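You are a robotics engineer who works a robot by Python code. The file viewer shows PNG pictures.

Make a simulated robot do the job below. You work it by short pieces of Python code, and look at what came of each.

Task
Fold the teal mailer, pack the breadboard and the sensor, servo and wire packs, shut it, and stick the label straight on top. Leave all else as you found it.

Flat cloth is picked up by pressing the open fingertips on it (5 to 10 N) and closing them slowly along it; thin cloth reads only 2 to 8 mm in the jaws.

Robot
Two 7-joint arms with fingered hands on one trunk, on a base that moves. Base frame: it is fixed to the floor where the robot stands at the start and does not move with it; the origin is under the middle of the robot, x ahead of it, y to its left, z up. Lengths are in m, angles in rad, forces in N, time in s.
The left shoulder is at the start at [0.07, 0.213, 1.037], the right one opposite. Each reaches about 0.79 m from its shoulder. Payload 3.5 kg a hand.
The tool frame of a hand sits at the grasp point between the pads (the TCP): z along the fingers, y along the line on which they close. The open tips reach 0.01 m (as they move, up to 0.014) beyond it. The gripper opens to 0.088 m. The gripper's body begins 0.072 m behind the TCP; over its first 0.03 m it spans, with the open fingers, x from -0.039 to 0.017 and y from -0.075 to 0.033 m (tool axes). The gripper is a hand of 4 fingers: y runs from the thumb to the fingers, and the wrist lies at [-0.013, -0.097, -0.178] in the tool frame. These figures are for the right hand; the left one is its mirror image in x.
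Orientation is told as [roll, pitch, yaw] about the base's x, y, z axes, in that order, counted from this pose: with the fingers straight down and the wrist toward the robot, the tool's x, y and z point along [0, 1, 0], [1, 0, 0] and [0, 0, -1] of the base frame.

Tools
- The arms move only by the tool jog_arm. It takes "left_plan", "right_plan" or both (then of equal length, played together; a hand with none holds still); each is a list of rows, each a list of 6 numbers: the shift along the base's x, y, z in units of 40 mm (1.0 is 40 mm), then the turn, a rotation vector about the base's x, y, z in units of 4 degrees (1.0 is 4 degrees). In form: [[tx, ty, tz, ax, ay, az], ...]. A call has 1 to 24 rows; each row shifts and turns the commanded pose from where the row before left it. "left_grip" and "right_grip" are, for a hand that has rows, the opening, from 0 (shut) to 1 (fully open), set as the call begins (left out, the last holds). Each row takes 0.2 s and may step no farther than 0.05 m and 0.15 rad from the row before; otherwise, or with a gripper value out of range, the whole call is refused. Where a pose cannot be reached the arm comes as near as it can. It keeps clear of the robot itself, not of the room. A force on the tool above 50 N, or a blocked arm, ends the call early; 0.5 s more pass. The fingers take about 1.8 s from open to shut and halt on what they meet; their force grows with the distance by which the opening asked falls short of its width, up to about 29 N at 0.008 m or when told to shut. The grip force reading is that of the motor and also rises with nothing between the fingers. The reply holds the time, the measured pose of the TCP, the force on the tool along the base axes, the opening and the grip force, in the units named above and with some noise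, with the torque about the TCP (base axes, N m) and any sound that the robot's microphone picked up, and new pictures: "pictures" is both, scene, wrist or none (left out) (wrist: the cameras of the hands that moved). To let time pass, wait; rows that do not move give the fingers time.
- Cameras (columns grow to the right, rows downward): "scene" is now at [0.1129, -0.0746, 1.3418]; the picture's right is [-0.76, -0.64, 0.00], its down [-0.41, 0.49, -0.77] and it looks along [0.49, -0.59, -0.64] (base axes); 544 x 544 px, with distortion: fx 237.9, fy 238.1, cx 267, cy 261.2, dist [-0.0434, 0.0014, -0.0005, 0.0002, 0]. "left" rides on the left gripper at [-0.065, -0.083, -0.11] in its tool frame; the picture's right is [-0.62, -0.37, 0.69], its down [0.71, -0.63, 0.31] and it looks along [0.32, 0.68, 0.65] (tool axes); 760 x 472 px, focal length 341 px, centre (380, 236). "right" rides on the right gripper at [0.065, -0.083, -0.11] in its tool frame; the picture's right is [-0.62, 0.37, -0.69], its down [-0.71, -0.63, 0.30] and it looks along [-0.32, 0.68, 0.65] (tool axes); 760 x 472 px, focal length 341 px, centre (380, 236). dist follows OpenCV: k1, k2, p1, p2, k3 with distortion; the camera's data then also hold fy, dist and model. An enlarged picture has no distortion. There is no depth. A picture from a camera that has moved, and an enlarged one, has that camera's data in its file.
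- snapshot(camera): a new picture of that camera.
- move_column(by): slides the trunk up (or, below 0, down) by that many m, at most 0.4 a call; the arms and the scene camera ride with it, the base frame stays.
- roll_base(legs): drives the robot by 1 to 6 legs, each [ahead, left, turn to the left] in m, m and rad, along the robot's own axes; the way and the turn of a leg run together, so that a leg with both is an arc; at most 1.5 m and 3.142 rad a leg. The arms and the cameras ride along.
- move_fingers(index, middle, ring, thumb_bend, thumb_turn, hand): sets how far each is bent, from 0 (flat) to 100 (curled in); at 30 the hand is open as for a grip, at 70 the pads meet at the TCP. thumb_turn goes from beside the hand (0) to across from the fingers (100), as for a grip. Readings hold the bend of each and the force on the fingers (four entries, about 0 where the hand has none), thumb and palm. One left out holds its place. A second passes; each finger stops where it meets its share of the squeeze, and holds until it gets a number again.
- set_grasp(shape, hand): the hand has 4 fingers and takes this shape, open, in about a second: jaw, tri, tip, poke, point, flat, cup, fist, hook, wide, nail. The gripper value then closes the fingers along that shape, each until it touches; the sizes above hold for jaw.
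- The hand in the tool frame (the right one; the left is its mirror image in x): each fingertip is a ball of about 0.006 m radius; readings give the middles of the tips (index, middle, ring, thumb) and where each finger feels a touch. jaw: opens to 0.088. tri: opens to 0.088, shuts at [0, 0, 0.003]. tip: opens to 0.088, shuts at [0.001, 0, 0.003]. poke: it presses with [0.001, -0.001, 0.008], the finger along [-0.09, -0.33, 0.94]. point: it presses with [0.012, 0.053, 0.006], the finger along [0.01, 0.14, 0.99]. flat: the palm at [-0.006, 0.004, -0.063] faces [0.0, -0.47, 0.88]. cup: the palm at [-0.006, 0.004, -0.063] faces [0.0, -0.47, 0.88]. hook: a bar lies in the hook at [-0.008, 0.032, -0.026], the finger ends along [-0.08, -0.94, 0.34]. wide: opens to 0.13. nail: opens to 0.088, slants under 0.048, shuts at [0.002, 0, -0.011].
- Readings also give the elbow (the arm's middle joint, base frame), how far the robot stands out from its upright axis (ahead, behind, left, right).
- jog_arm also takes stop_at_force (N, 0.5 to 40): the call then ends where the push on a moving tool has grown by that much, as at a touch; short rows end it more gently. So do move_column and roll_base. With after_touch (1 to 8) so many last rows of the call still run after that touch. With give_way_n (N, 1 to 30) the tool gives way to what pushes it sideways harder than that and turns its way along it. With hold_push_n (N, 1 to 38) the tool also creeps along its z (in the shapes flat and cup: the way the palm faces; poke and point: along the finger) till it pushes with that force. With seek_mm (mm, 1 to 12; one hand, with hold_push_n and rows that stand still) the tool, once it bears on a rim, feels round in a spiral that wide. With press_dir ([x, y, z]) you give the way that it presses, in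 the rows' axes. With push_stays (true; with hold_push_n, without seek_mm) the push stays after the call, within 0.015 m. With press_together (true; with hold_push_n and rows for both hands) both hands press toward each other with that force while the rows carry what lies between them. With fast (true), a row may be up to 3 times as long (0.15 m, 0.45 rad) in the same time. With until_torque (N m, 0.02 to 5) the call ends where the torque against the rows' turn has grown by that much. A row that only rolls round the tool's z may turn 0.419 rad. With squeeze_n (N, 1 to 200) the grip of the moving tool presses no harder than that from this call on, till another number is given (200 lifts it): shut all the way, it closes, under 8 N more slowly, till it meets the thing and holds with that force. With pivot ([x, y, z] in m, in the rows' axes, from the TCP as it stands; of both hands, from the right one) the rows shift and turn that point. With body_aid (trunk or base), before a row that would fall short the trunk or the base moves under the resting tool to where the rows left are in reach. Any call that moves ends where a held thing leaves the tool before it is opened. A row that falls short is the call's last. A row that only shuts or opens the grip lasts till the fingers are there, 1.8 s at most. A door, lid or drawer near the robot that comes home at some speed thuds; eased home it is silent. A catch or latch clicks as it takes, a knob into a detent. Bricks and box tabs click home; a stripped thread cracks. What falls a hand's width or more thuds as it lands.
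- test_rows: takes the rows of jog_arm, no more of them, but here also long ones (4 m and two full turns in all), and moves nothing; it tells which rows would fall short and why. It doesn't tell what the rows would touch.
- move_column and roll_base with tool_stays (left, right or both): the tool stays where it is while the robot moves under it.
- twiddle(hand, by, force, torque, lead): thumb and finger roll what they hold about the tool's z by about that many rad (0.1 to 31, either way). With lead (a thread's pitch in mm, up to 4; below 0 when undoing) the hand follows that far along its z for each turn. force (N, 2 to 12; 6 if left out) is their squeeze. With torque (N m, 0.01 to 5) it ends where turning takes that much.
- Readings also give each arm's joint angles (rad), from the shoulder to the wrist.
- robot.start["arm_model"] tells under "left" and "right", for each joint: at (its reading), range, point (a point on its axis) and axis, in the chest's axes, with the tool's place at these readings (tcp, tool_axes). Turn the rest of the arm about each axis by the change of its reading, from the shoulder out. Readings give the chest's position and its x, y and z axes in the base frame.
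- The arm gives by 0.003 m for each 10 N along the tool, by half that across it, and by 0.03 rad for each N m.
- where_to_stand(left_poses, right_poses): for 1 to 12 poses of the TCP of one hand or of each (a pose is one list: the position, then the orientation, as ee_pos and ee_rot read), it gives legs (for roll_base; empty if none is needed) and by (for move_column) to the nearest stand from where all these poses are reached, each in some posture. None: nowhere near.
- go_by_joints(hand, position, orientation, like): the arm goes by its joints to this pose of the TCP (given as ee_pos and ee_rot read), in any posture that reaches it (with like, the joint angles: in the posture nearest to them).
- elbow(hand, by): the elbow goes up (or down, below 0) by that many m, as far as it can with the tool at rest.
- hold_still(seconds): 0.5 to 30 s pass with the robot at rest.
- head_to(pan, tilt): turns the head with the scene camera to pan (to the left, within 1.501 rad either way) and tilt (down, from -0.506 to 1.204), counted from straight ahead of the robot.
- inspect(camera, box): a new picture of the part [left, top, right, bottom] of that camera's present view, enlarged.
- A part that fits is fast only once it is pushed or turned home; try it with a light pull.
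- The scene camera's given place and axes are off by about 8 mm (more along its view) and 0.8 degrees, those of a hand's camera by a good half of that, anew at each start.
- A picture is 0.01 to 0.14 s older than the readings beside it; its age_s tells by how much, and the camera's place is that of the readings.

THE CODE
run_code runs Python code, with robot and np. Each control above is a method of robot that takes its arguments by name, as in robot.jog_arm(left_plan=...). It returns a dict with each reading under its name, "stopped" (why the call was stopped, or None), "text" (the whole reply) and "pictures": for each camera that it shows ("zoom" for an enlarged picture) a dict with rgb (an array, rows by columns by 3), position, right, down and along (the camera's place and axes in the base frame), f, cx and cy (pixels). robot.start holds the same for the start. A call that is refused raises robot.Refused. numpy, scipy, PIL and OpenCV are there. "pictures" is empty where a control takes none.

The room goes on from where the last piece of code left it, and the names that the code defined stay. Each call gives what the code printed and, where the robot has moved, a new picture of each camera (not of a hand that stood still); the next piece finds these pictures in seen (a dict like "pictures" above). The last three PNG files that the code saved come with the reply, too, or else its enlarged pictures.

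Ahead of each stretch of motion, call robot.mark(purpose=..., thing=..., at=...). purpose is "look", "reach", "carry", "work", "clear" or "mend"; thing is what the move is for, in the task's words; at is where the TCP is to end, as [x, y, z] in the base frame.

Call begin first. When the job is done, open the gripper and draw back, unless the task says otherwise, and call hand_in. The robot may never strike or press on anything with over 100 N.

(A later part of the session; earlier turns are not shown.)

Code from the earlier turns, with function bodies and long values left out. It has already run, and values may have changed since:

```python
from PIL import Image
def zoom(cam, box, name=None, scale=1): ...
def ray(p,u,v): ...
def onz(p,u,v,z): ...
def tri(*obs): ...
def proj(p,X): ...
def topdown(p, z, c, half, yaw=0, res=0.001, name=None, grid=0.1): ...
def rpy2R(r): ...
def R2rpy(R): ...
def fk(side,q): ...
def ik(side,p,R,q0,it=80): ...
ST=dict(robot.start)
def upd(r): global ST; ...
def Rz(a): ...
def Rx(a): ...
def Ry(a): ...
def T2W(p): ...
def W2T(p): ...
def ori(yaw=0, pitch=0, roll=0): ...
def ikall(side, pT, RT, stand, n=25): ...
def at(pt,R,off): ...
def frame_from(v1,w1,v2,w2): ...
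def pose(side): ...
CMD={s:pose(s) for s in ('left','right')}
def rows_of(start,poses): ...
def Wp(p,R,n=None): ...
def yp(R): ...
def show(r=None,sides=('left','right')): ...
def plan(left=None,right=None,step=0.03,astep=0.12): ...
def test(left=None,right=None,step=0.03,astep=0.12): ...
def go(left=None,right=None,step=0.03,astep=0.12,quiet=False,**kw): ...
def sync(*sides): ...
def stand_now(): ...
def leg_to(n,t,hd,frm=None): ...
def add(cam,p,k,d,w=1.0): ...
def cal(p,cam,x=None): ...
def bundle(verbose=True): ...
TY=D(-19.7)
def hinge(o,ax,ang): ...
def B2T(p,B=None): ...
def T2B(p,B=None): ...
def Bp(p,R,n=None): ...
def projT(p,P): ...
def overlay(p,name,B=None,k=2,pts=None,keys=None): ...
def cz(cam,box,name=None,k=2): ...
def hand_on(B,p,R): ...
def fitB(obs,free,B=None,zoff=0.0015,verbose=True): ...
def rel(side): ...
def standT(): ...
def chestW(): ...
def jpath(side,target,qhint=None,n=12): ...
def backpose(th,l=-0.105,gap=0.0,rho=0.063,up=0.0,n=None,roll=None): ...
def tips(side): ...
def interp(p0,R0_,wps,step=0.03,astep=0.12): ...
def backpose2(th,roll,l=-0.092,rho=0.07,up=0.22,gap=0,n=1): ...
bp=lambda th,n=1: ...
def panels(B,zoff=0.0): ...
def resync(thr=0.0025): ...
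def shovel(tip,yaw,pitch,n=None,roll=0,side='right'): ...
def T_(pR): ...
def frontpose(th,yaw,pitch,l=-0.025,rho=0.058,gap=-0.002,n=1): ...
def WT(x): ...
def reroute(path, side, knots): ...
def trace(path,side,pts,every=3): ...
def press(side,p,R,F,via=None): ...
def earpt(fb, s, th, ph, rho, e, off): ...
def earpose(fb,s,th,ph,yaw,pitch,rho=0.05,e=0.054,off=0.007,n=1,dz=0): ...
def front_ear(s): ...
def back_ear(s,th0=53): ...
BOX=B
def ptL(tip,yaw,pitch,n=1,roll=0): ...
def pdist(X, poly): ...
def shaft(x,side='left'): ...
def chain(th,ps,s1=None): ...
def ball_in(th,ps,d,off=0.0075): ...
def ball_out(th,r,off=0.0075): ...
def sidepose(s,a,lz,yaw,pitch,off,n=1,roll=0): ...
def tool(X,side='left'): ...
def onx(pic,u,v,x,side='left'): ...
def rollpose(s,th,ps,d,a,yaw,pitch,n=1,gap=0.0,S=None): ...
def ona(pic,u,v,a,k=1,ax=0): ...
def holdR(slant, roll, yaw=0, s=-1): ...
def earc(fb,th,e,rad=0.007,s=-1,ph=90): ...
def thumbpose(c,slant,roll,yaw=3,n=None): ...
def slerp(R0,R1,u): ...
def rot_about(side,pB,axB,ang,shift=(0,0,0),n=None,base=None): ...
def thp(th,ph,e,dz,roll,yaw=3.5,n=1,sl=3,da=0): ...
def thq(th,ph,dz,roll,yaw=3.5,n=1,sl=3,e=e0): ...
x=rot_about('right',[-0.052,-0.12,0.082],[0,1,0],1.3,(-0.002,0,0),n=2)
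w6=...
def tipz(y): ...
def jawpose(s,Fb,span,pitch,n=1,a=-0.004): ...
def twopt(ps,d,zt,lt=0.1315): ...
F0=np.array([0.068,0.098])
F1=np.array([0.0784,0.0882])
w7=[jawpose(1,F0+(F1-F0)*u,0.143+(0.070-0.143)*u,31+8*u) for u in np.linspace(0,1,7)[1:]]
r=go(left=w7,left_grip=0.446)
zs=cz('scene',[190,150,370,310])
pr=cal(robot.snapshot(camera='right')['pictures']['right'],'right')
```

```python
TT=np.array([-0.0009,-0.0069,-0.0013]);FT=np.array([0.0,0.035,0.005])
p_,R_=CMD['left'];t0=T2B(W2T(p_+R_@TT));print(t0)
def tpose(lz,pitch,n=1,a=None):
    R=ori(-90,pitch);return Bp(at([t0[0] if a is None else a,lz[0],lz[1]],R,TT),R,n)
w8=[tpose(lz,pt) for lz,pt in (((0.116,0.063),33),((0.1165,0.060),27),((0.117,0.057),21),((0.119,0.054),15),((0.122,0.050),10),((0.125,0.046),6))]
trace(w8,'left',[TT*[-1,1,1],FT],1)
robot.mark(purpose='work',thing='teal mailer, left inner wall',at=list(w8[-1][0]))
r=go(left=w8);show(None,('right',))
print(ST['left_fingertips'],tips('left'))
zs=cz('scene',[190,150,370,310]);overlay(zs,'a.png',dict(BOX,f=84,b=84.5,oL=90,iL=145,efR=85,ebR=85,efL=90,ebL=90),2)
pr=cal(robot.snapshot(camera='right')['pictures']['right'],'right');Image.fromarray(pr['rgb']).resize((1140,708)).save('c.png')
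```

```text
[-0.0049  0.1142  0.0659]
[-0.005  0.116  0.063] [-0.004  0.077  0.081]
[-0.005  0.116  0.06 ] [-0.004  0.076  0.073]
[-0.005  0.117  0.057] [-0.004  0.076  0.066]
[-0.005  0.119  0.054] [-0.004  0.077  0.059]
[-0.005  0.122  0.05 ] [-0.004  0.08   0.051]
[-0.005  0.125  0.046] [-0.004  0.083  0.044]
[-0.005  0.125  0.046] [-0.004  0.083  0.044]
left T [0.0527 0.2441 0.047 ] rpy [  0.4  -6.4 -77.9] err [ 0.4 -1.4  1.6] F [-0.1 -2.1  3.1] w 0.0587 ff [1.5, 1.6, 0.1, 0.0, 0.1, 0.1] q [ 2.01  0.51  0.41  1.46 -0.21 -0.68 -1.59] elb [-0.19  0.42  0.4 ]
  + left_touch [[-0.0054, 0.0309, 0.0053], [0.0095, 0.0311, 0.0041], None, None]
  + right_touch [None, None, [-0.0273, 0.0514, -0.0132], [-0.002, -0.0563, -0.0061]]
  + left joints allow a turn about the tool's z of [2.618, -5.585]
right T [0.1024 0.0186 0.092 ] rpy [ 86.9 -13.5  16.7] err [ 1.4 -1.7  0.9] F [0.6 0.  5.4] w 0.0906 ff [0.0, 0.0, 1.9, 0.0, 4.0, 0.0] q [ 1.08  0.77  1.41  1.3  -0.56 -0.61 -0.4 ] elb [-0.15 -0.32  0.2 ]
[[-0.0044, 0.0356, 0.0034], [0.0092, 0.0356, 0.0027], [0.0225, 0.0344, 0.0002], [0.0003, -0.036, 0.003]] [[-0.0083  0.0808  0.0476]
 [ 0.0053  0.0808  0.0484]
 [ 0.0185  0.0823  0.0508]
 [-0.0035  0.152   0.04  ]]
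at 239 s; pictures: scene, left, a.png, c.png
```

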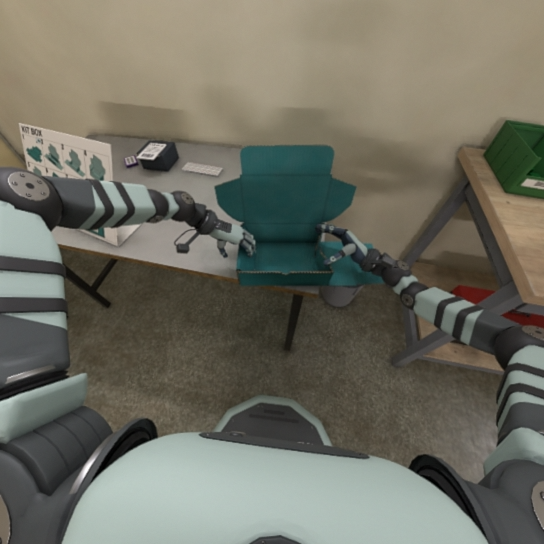

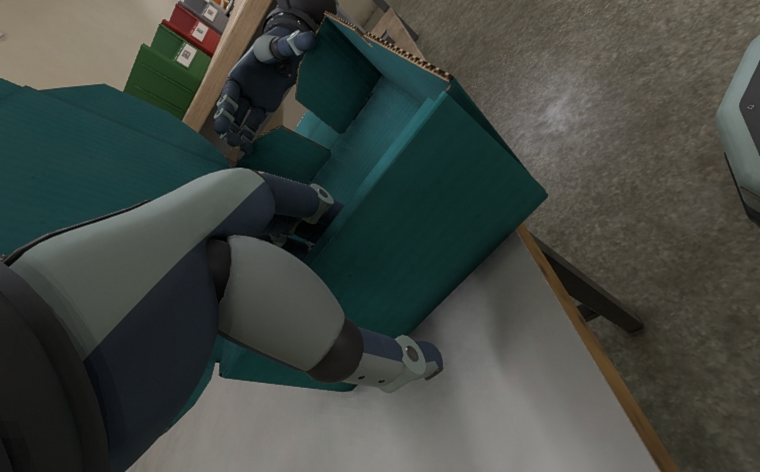

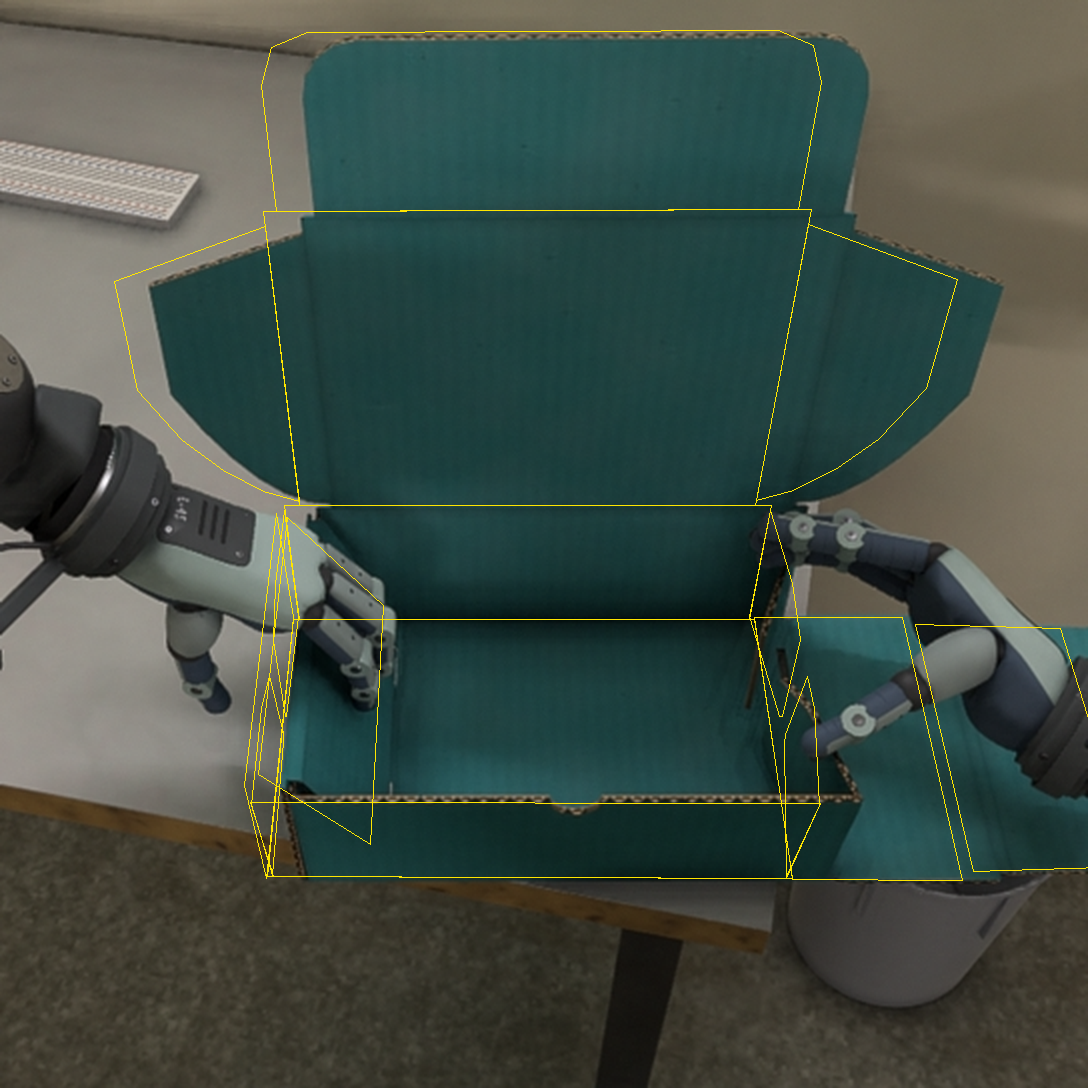

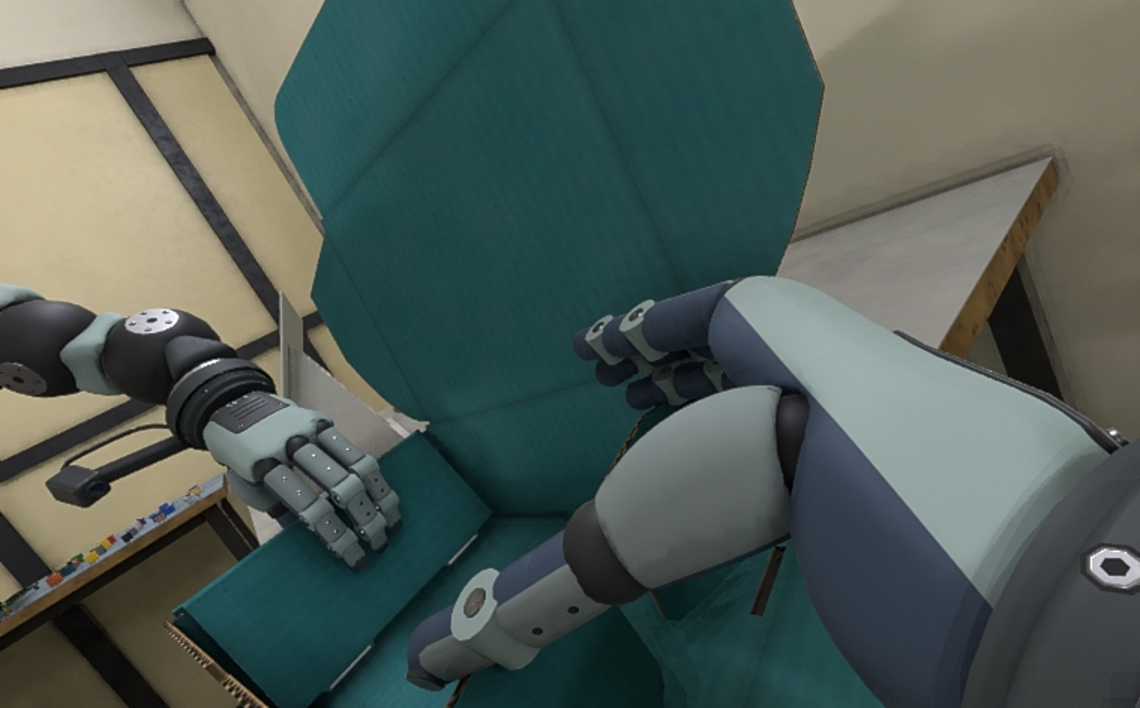

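```python
p_,R_=CMD['left'];c=T2B(W2T(p_));print(c)
w9=[Bp([c[0],c[1]-0.002,c[2]-0.003],ori(-90,3),4)]
robot.mark(purpose='work',thing='teal mailer, left inner wall',at=list(w9[-1][0]))
r=go(left=w9+[w9[0][:2]+(3,)],left_grip=0.0,squeeze_n=14);show(None,('right',))
print(ST['left_fingertips'],tips('left'));print([l for l in r['text'].split('\n') if 'sound' in l or 'click' in l])
zs=cz('scene',[190,150,370,310]);overlay(zs,'a.png',dict(BOX,f=86,b=86,oL=90,iL=178,efR=85,ebR=85,efL=90,ebL=90),2)
pr=cal(robot.snapshot(camera='right')['pictures']['right'],'right');Image.fromarray(pr['rgb']).resize((1140,708)).save('c.png')
```

```text
[-0.004   0.118   0.0454]
left T [0.053  0.2426 0.0409] rpy [  0.3  -3.2 -77.8] err [ 0.3 -0.9 -1.5] F [ 1.  -2.2  2. ] w 0.0498 ff [0.0, 0.9, 1.0, 0.0, 0.0, 0.0] q [ 2.03  0.46  0.39  1.47 -0.18 -0.66 -1.58] elb [-0.18  0.41  0.4 ]
  + left_mean force [0.0, -1.48, 1.95]
  + left_touch [None, [0.0087, 0.0332, 0.0044], [0.0234, 0.0306, 0.003], None]
  + right_mean force [-0.1, -0.53, 5.59]
  + right_touch [None, None, [-0.0276, 0.0509, -0.013], [-0.0021, -0.0564, -0.0072]]
  + left joints allow a turn about the tool's z of [2.618, -3.316]
right T [0.102  0.0193 0.0919] rpy [ 86.9 -13.5  16.7] err [ 1.  -1.   0.8] F [-0.3 -0.2  6.1] w 0.0907 ff [0.1, 0.1, 1.9, 0.0, 4.0, 0.1] q [ 1.08  0.77  1.4   1.31 -0.56 -0.61 -0.4 ] elb [-0.15 -0.32  0.2 ]
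[[-0.0054, 0.0395, 0.0043], [0.009, 0.0365, 0.0029], [0.0231, 0.0362, 0.0], [-0.0014, -0.0206, 0.0026]] [[-0.0093  0.0754  0.0388]
 [ 0.0051  0.0784  0.0401]
 [ 0.0192  0.0789  0.043 ]
 [-0.0053  0.1355  0.0372]]
[]
at 242 s; pictures: scene, left, a.png, c.png
```

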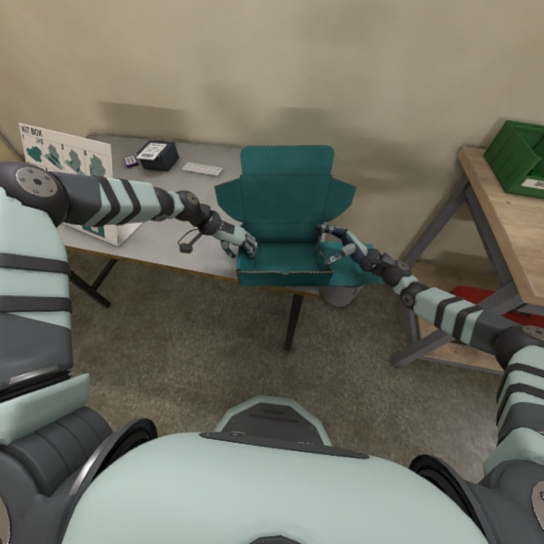

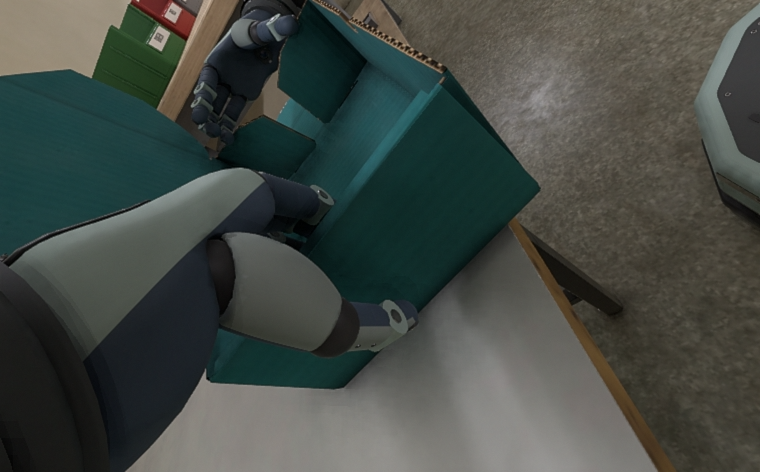

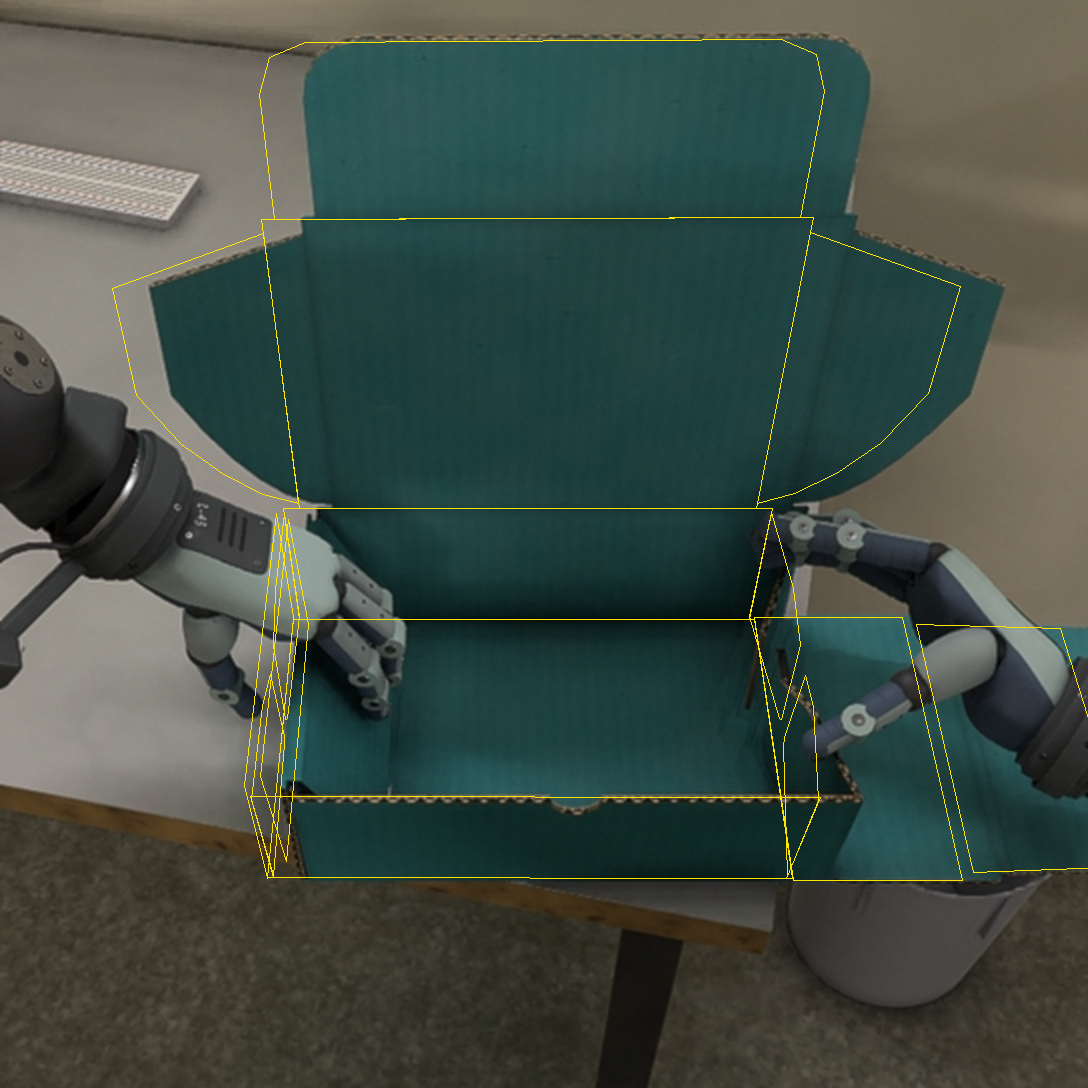

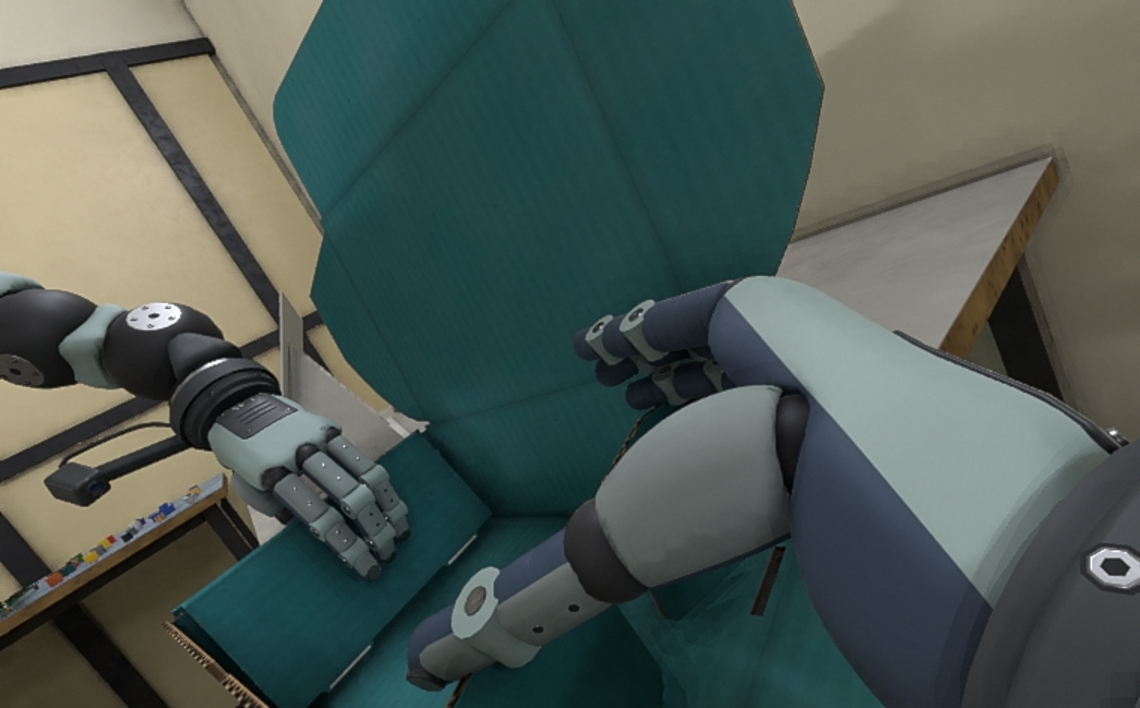

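```python
p_,R_=CMD['left'];c=T2B(W2T(p_))
w9=[Bp([c[0],c[1]-0.005,c[2]],ori(-90,3),3)]
r=go(left=w9+[w9[0][:2]+(9,)]);show(None,('right',))
print(ST['left_fingertips'],tips('left'));print([l for l in r['text'].split('\n') if 'sound' in l or 'click' in l])
zs=cz('scene',[190,150,370,310]);overlay(zs,'a.png',dict(BOX,f=86,b=86,oL=90,iL=178,efR=85,ebR=85,efL=90,ebL=90),2)
pr=cal(robot.snapshot(camera='right')['pictures']['right'],'right');Image.fromarray(pr['rgb']).resize((1140,708)).save('c.png')
```

```text
left T [0.0538 0.2386 0.0411] rpy [  0.2  -3.  -77.7] err [ 0.  -0.  -1.3] F [0.1 3.5 0.3] w 0.0319 ff [1.0, 1.6, 0.0, 0.1, 6.2, 0.1] q [ 2.02  0.46  0.4   1.47 -0.18 -0.65 -1.57] elb [-0.18  0.41  0.4 ]
  + left_mean force [0.48, 3.8, 0.16]
  + left_touch [[-0.0053, 0.0287, 0.0058], [0.01, 0.0275, 0.005], None, [-0.0019, 0.0059, 0.0]]
  + right_mean force [0.09, -1.19, 5.72]
  + right_touch [None, None, [-0.0289, 0.052, -0.0138], [-0.0017, -0.0566, -0.0071]]
  + left joints allow a turn about the tool's z of [2.793, -3.316]
right T [0.1021 0.0196 0.0918] rpy [ 86.9 -13.5  16.7] err [ 1.2 -0.8  0.7] F [ 0.5 -1.   5.3] w 0.0915 ff [0.1, 0.0, 1.9, 0.0, 4.0, 0.0] q [ 1.08  0.77  1.4   1.31 -0.56 -0.61 -0.4 ] elb [-0.15 -0.32  0.2 ]
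[[-0.0051, 0.033, 0.0049], [0.0089, 0.0329, 0.0024], [0.0229, 0.0331, -0.0001], [-0.0003, 0.0013, 0.0005]] [[-0.009   0.0778  0.0379]
 [ 0.005   0.078   0.0404]
 [ 0.019   0.078   0.043 ]
 [-0.0043  0.1097  0.0407]]
[]
at 246 s; pictures: scene, left, a.png, c.png
```

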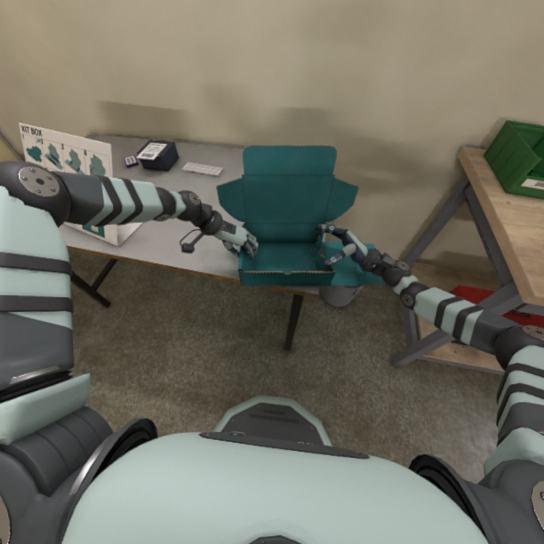

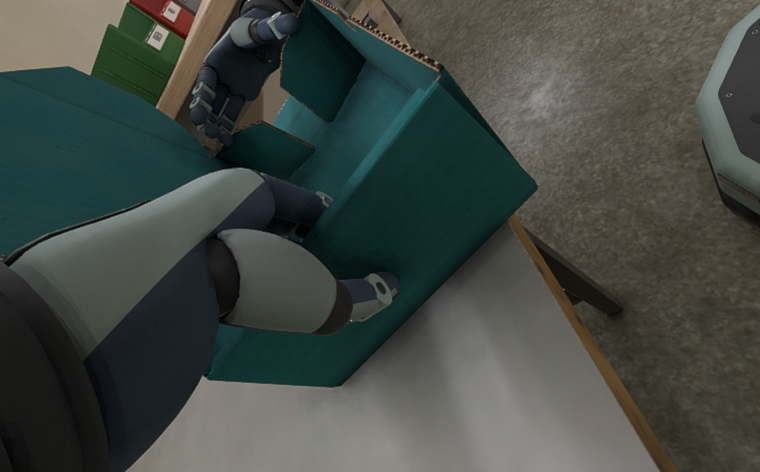

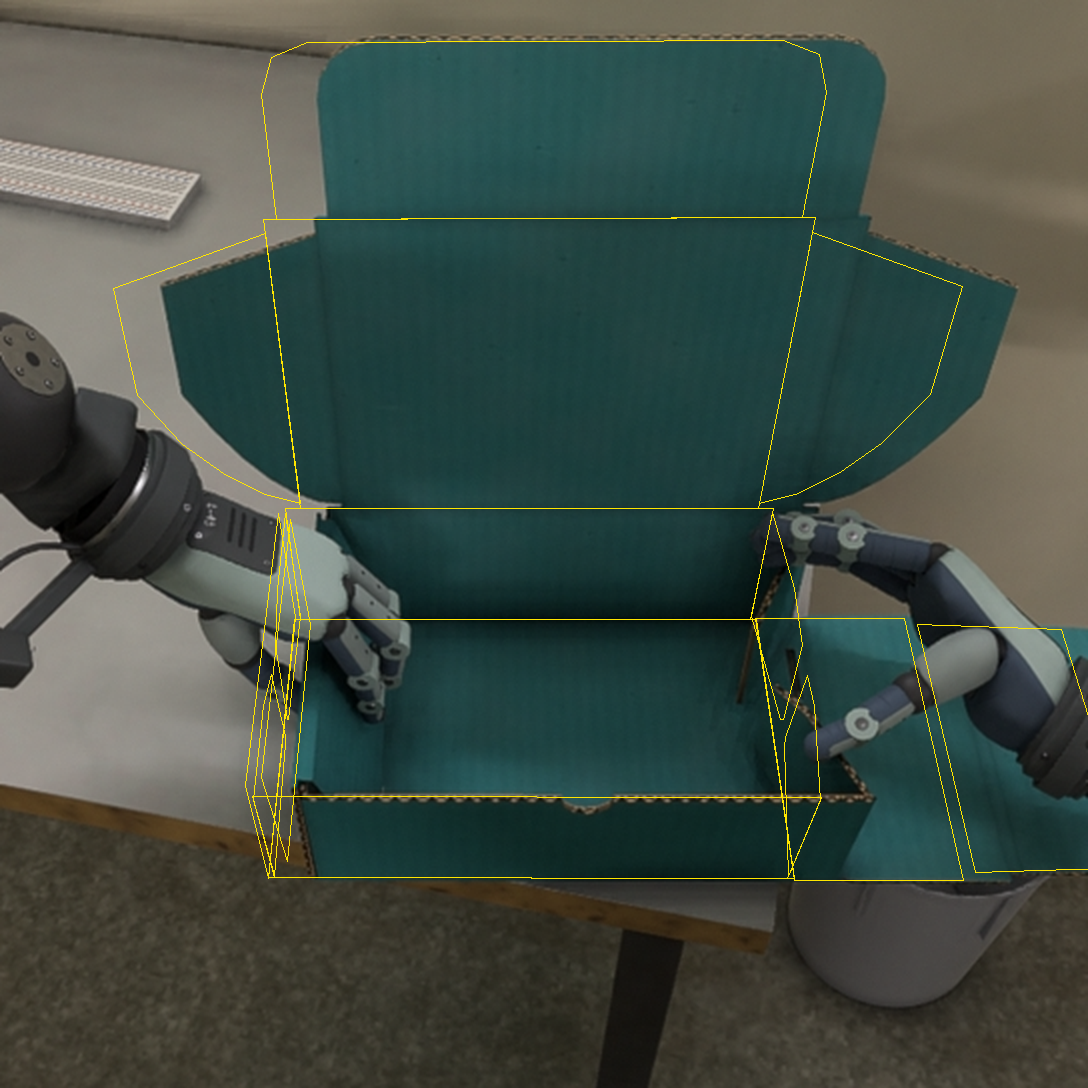

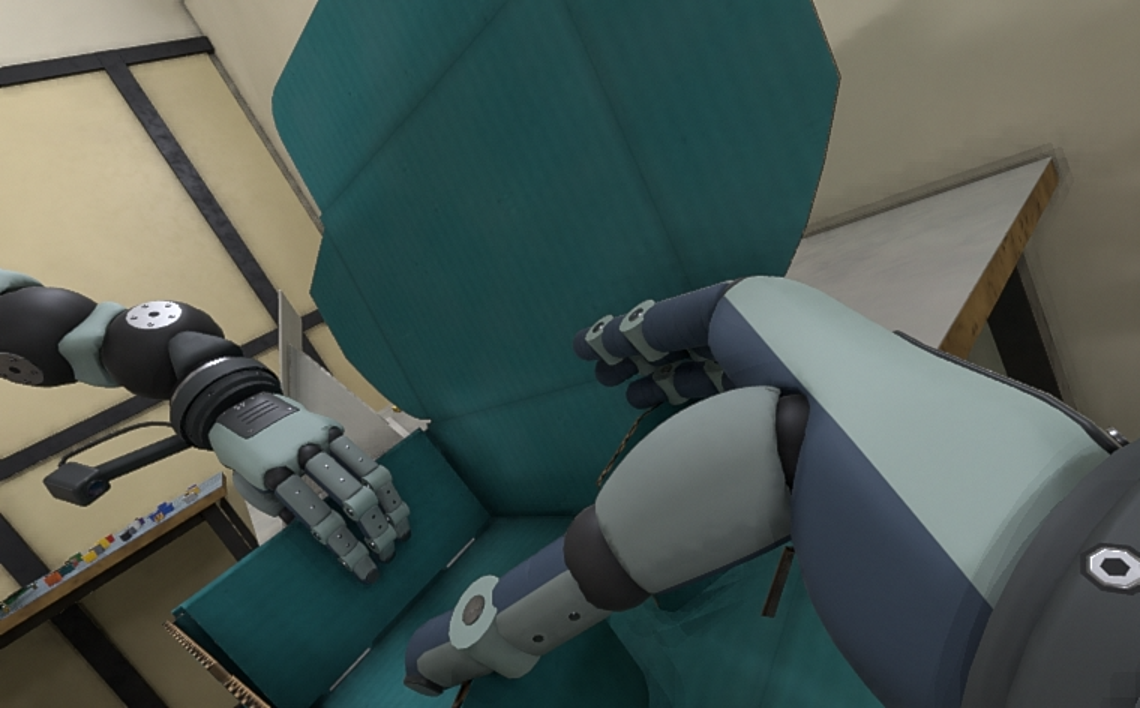

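```python
p_,R_=CMD['left'];c=T2B(W2T(p_))
w9=[Bp([c[0],c[1]+0.022,c[2]],ori(-90,3),8)]
robot.mark(purpose='work',thing='teal mailer, left inner wall',at=list(w9[-1][0]))
r=go(left=w9+[w9[0][:2]+(3,)],squeeze_n=20);show(None,('right',))
print(ST['left_fingertips'],tips('left'));print([l for l in r['text'].split('\n') if 'sound' in l or 'click' in l])
zs=cz('scene',[190,150,370,310]);overlay(zs,'a.png',dict(BOX,f=86,b=86,oL=90,iL=178,efR=85,ebR=85,efL=90,ebL=90),2)
pr=cal(robot.snapshot(camera='right')['pictures']['right'],'right');Image.fromarray(pr['rgb']).resize((1140,708)).save('c.png')
```

```text
left T [0.049  0.2581 0.041 ] rpy [  0.2  -3.  -78. ] err [-0.  -2.1 -1.4] F [ 0.  -2.8  0.7] w 0.0285 ff [5.0, 4.7, 2.4, 0.1, 10.1, 0.0] q [ 2.03  0.49  0.37  1.47 -0.19 -0.68 -1.6 ] elb [-0.18  0.42  0.4 ]
  + left_mean force [-0.9, -2.18, 0.01]
  + left_touch [[-0.0036, 0.0298, 0.0051], [0.0088, 0.0295, 0.0046], [0.0225, 0.0273, 0.0012], [-0.0002, 0.0067, 0.0005]]
  + right_mean force [0.5, -0.16, 5.75]
  + right_touch [None, None, [-0.0279, 0.0496, -0.0105], [-0.0038, -0.0556, -0.0081]]
  + left joints allow a turn about the tool's z of [2.618, -5.585]
right T [0.1021 0.0194 0.0919] rpy [ 86.9 -13.5  16.7] err [ 1.1 -1.   0.8] F [ 0.7 -0.9  6.8] w 0.0905 ff [0.0, 0.0, 1.5, 0.0, 4.3, 0.1] q [ 1.08  0.77  1.4   1.31 -0.56 -0.61 -0.4 ] elb [-0.15 -0.32  0.2 ]
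[[-0.0042, 0.0336, 0.0038], [0.0089, 0.0329, 0.0024], [0.023, 0.0319, 0.0002], [-0.0004, 0.0027, -0.0003]] [[-0.0088  0.0973  0.039 ]
 [ 0.0043  0.098   0.0404]
 [ 0.0184  0.099   0.0426]
 [-0.0049  0.1283  0.0414]]
[]
at 249 s; pictures: scene, left, a.png, c.png
```

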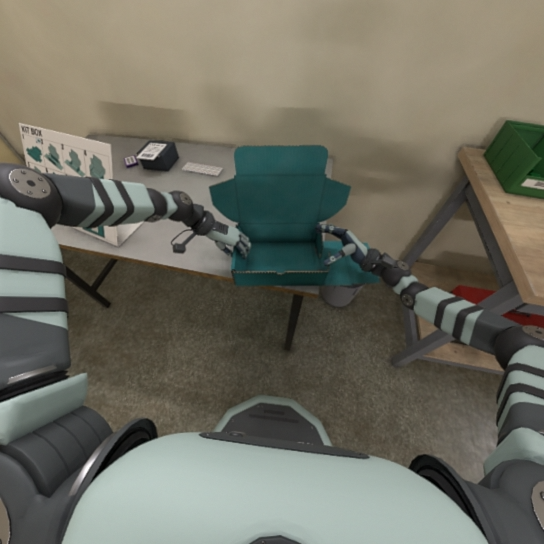

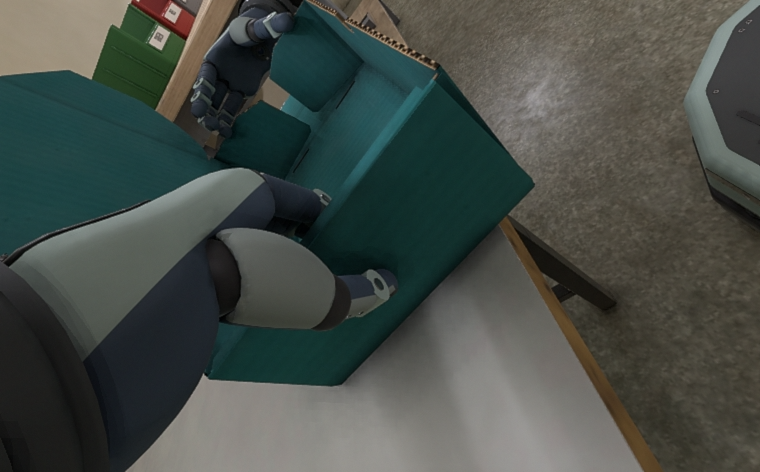

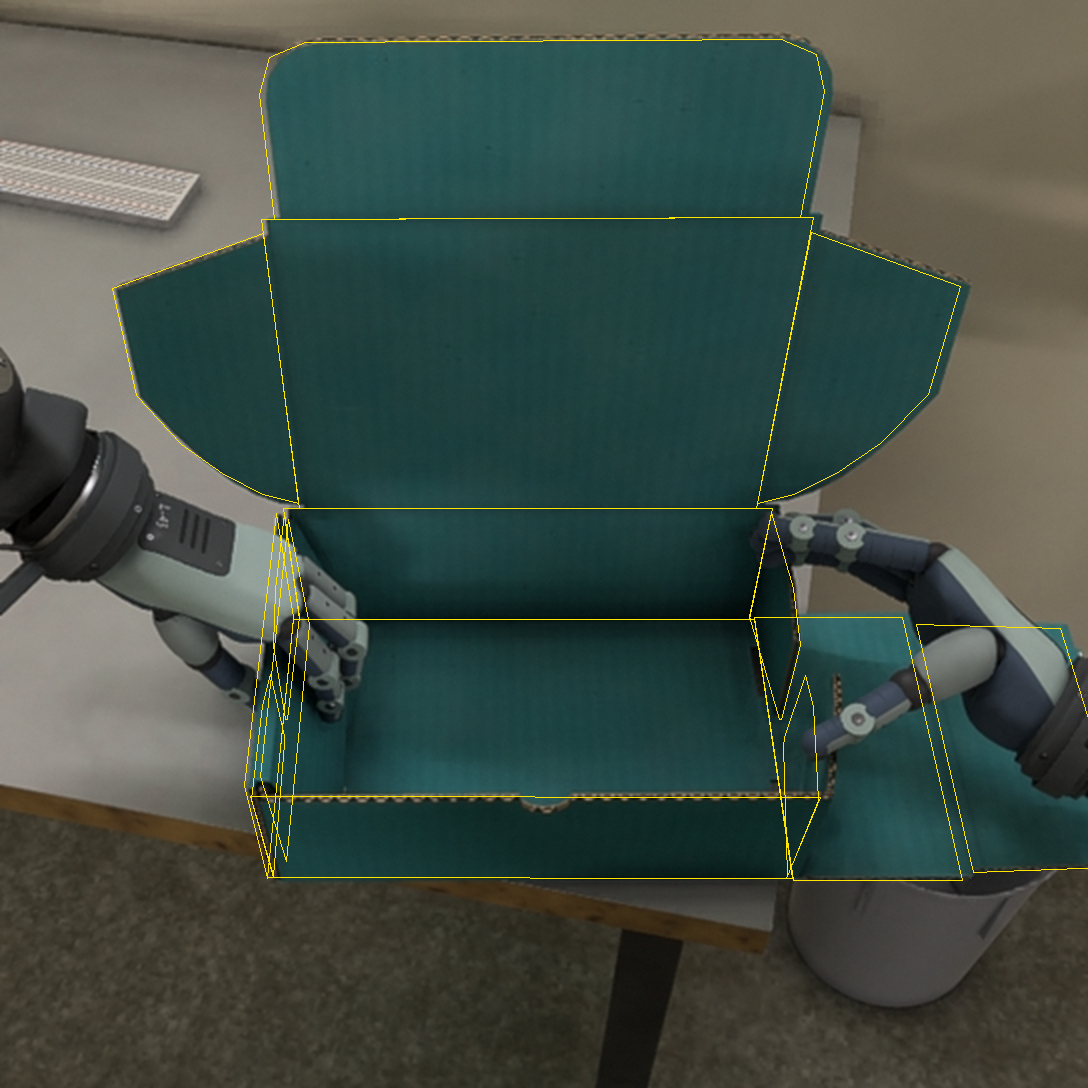

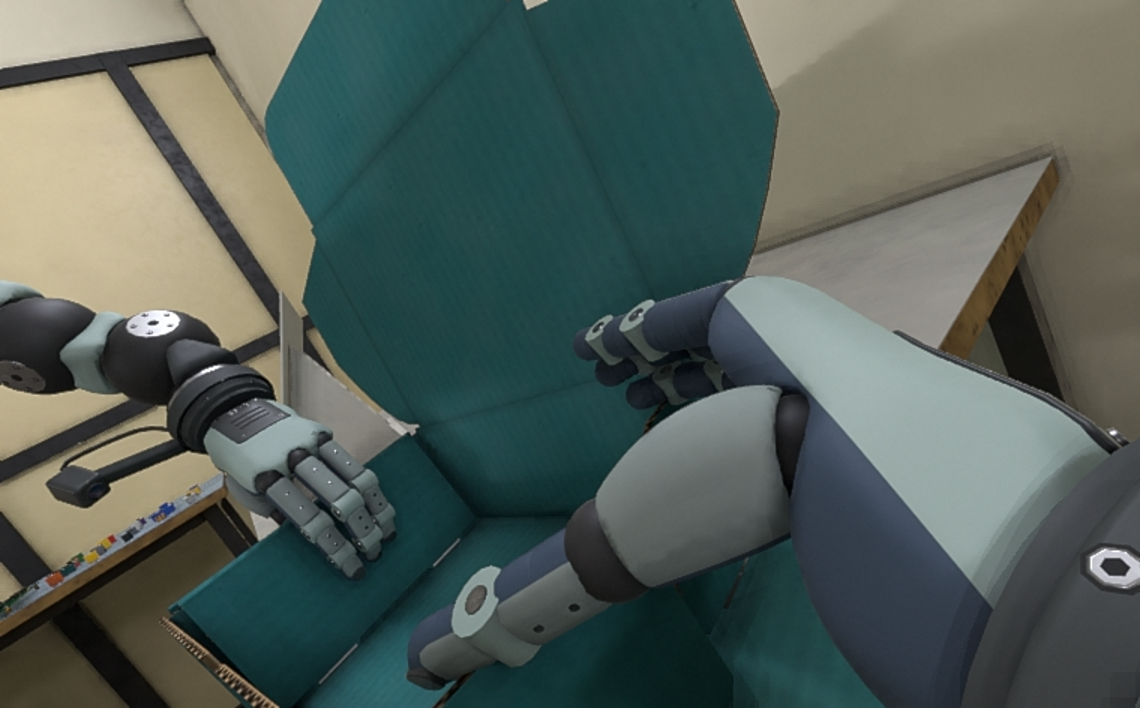

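```python
x=rot_about('left',[-0.004,0.128,0.0414],[1,0,0],-7,(0,0,0),n=6)
print(yp(Rz(-TY)@x[1]))
trace([x],'left',[[0,0.0027,0],[0,0.033,0.003]],1)
r=go(left=[x,x[:2]+(4,)],squeeze_n=200,left_grip=0.0);show(None,('right',))
print(ST['left_fingertips'],tips('left'),ST['left_finger_force']);print([l for l in r['text'].split('\n') if 'sound' in l or 'click' in l])
zr=cz('right',[80,260,380,472],'c.png',1.5)
zs=cz('scene',[205,215,295,295],'a.png',2)
```

```text
[ -0.  -10.  -77.7]
[-0.004  0.13   0.042] [-0.004  0.1    0.045]
[-0.004  0.13   0.042] [-0.004  0.1    0.045]
left T [0.0494 0.2586 0.0404] rpy [  0.1  -9.2 -77.9] err [ 0.3 -1.6 -1.4] F [0.  0.  0.3] w 0.0106 ff [14.1, 7.3, 3.0, 0.1, 25.4, 0.0] q [ 1.98  0.56  0.4   1.44 -0.27 -0.72 -1.62] elb [-0.19  0.43  0.39]
  + left_mean force [0.09, 0.51, -0.07]
  + left_touch [[-0.0051, 0.0202, 0.0025], [0.0099, 0.02, 0.0011], [0.023, 0.0193, -0.0009], [-0.0008, 0.0106, 0.0005]]
  + right_mean force [0.65, -0.3, 5.91]
  + right_touch [None, None, [-0.0276, 0.0503, -0.01], [-0.003, -0.0561, -0.0094]]
  + left joints allow a turn about the tool's z of [2.443, -5.585]
right T [0.1022 0.0197 0.0919] rpy [ 86.9 -13.5  16.7] err [ 1.2 -0.6  0.8] F [ 0.9 -0.5  6.7] w 0.0912 ff [0.0, 0.1, 1.7, 0.0, 4.3, 0.0] q [ 1.08  0.77  1.4   1.31 -0.56 -0.61 -0.4 ] elb [-0.15 -0.32  0.2 ]
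[[-0.0052, 0.0223, 0.0028], [0.0102, 0.0237, 0.0023], [0.0231, 0.0243, -0.0008], [-0.0009, 0.0077, -0.0004]] [[-0.0093  0.109   0.0412]
 [ 0.0061  0.1077  0.0419]
 [ 0.019   0.1075  0.0451]
 [-0.0049  0.1239  0.042 ]] 28.7
[]
at 251 s; pictures: scene, left, c.png, a.png
```

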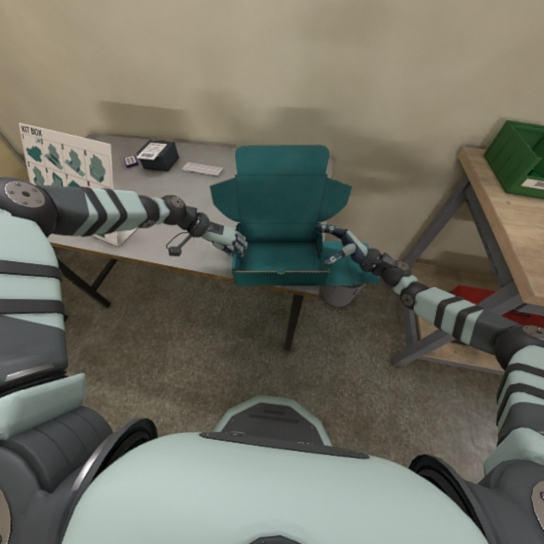

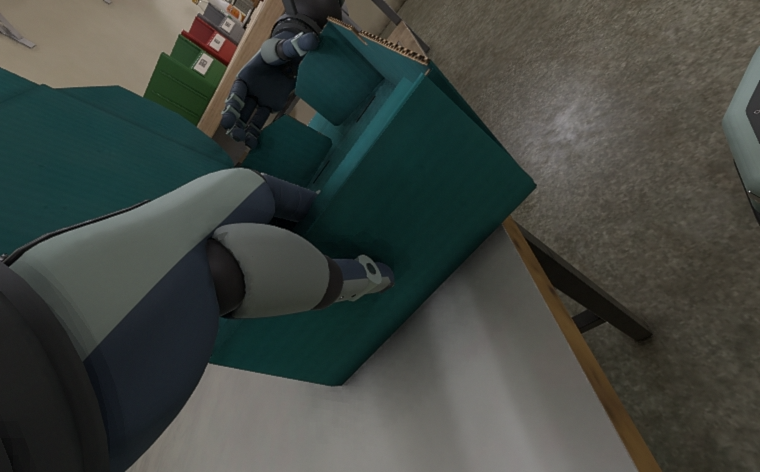

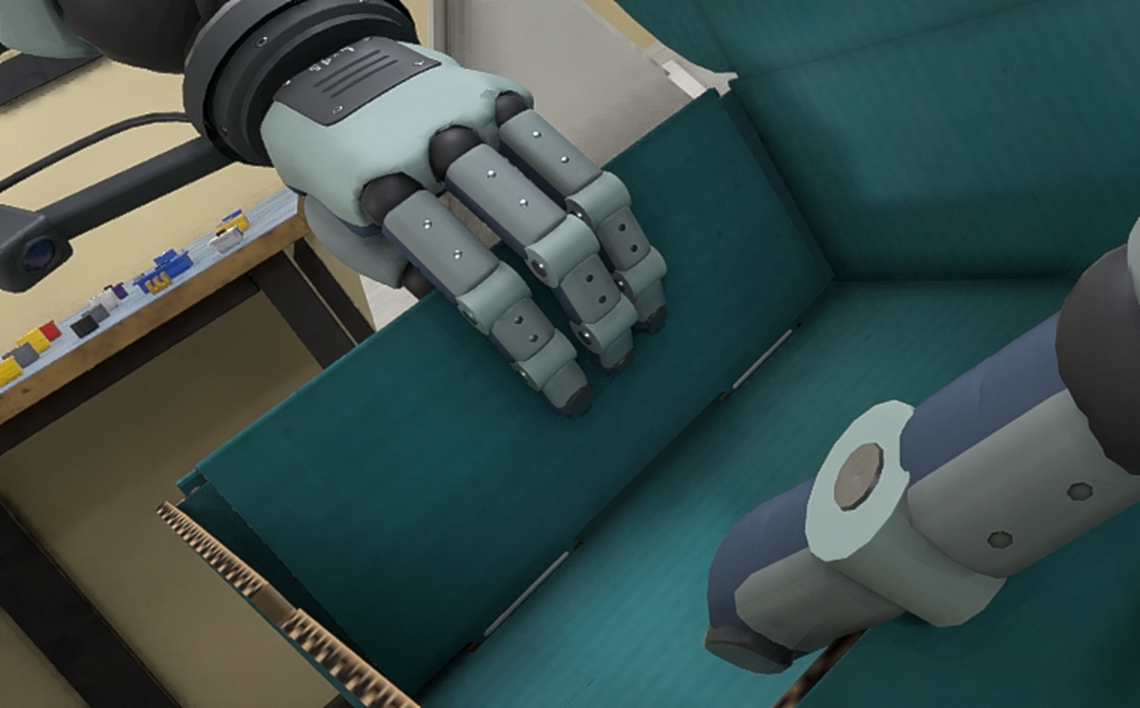

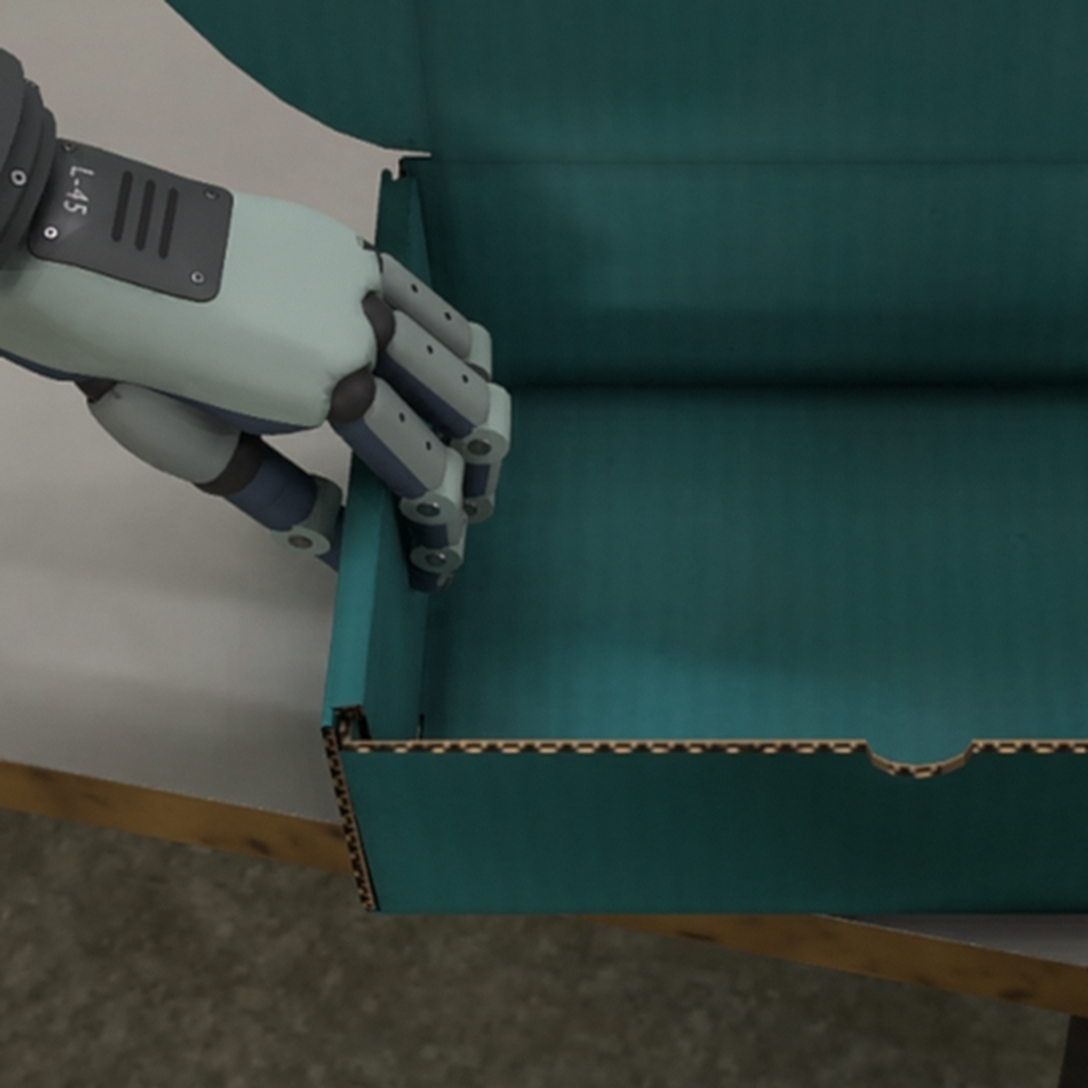

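```python
x=rot_about('left',[-0.004,0.116,0.0414],[1,0,0],8,(0,0,-0.004),n=3)
print(yp(Rz(-TY)@x[1]))
robot.mark(purpose='work',thing='teal mailer, left wall tabs',at=list(x[0]+[0,0,-0.018]))
r=go(left=[x],squeeze_n=11)
print(r['text'][-400:])
x2=(x[0]+[0,0,-0.022],x[1],8)
r=go(left=[x2],stop_at_force=16);show(None,('right',))
print(ST['left_fingertips'],tips('left'),ST['left_finger_force']);print([l for l in r['text'].split('\n') if 'sound' in l or 'click' in l])
zr=cz('right',[80,260,380,472],'c.png',1.5)
zs=cz('scene',[205,215,295,295],'a.png',2)
```

```text
[  0.   -2.  -77.7]
left T [0.0488 0.2603 0.0411] rpy [  0.2  -2.1 -77.8] err [-0.3  0.3  0.9] F [-0.6  1.6  3.1] w 0.0112 ff [1.0, 3.7, 1.1, 0.1, 7.9, 0.0] q [ 2.04  0.48  0.36  1.46 -0.19 -0.68 -1.59] elb [-0.18  0.41  0.4 ]
  + left_touch [[-0.0051, 0.0203, 0.0029], [0.0095, 0.0206, 0.0029], [0.0231, 0.0196, -0.0001], [-0.0006, 0.011, 0.0003]]
  + right_touch [None, None, [-0.0284, 0.0503, -0.0103], [-0.0024, -0.0563, -0.0089]]
  + left joints allow a turn about the tool's z of [2.618, -3.491]
right_elbow: [-0.0794, -1.2141, 0.9745]
left joints allow a turn about the tool's z of: [2.618, -3.491]
trunk travel left (down, up): [-0.651, 0.189]
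robot x, y, heading: [-0.2492, -0.7662, -0.235]
stands out: [0.632, 0.265, 0.41, 0.465]
chest position: [-0.247, -0.7645, 1.0863]
chest axes: [[0.9722, -0.234, -0.0028], [0.234, 0.9722, -0.0002], [0.0027, -0.0005, 1.0]]
head pan, tilt: [0.098, 0.951]
left T [0.0504 0.2601 0.0241] rpy [  0.4  -2.3 -77.9] err [1.3 0.2 5.9] F [-1.6  3.2 10.4] w 0.0112 ff [3.7, 2.6, 0.6, 0.0, 9.9, 0.0] q [ 1.99  0.47  0.36  1.44 -0.21 -0.66 -1.61] elb [-0.18  0.41  0.39]
  + left_touch [[-0.0081, 0.0208, -0.056], [0.0095, 0.0193, 0.0016], [0.023, 0.0191, -0.001], [-0.0013, 0.0096, 0.0007]]
  + right_touch [None, None, [-0.0276, 0.0499, -0.0097], [-0.0027, -0.0554, -0.0093]]
  + left joints allow a turn about the tool's z of [2.618, -3.316]
  + heard click, click
right T [0.1017 0.0196 0.0922] rpy [ 86.9 -13.5  16.7] err [ 0.7 -0.8  1.1] F [1.3 0.8 5.2] w 0.0909 ff [0.0, 0.0, 1.4, 0.1, 4.3, 0.0] q [ 1.08  0.76  1.41  1.3  -0.56 -0.62 -0.4 ] elb [-0.15 -0.33  0.2 ]
[[-0.0049, 0.0252, 0.0028], [0.0088, 0.0232, 0.0023], [0.023, 0.0233, -0.0009], [-0.0009, 0.0055, 0.0007]] [[-0.0076  0.1075  0.0223]
 [ 0.0061  0.1094  0.0228]
 [ 0.0202  0.1094  0.0261]
 [-0.0036  0.1272  0.0236]] 11.1
['heard: click, click']
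at 255 s; pictures: scene, left, c.png, a.png
```

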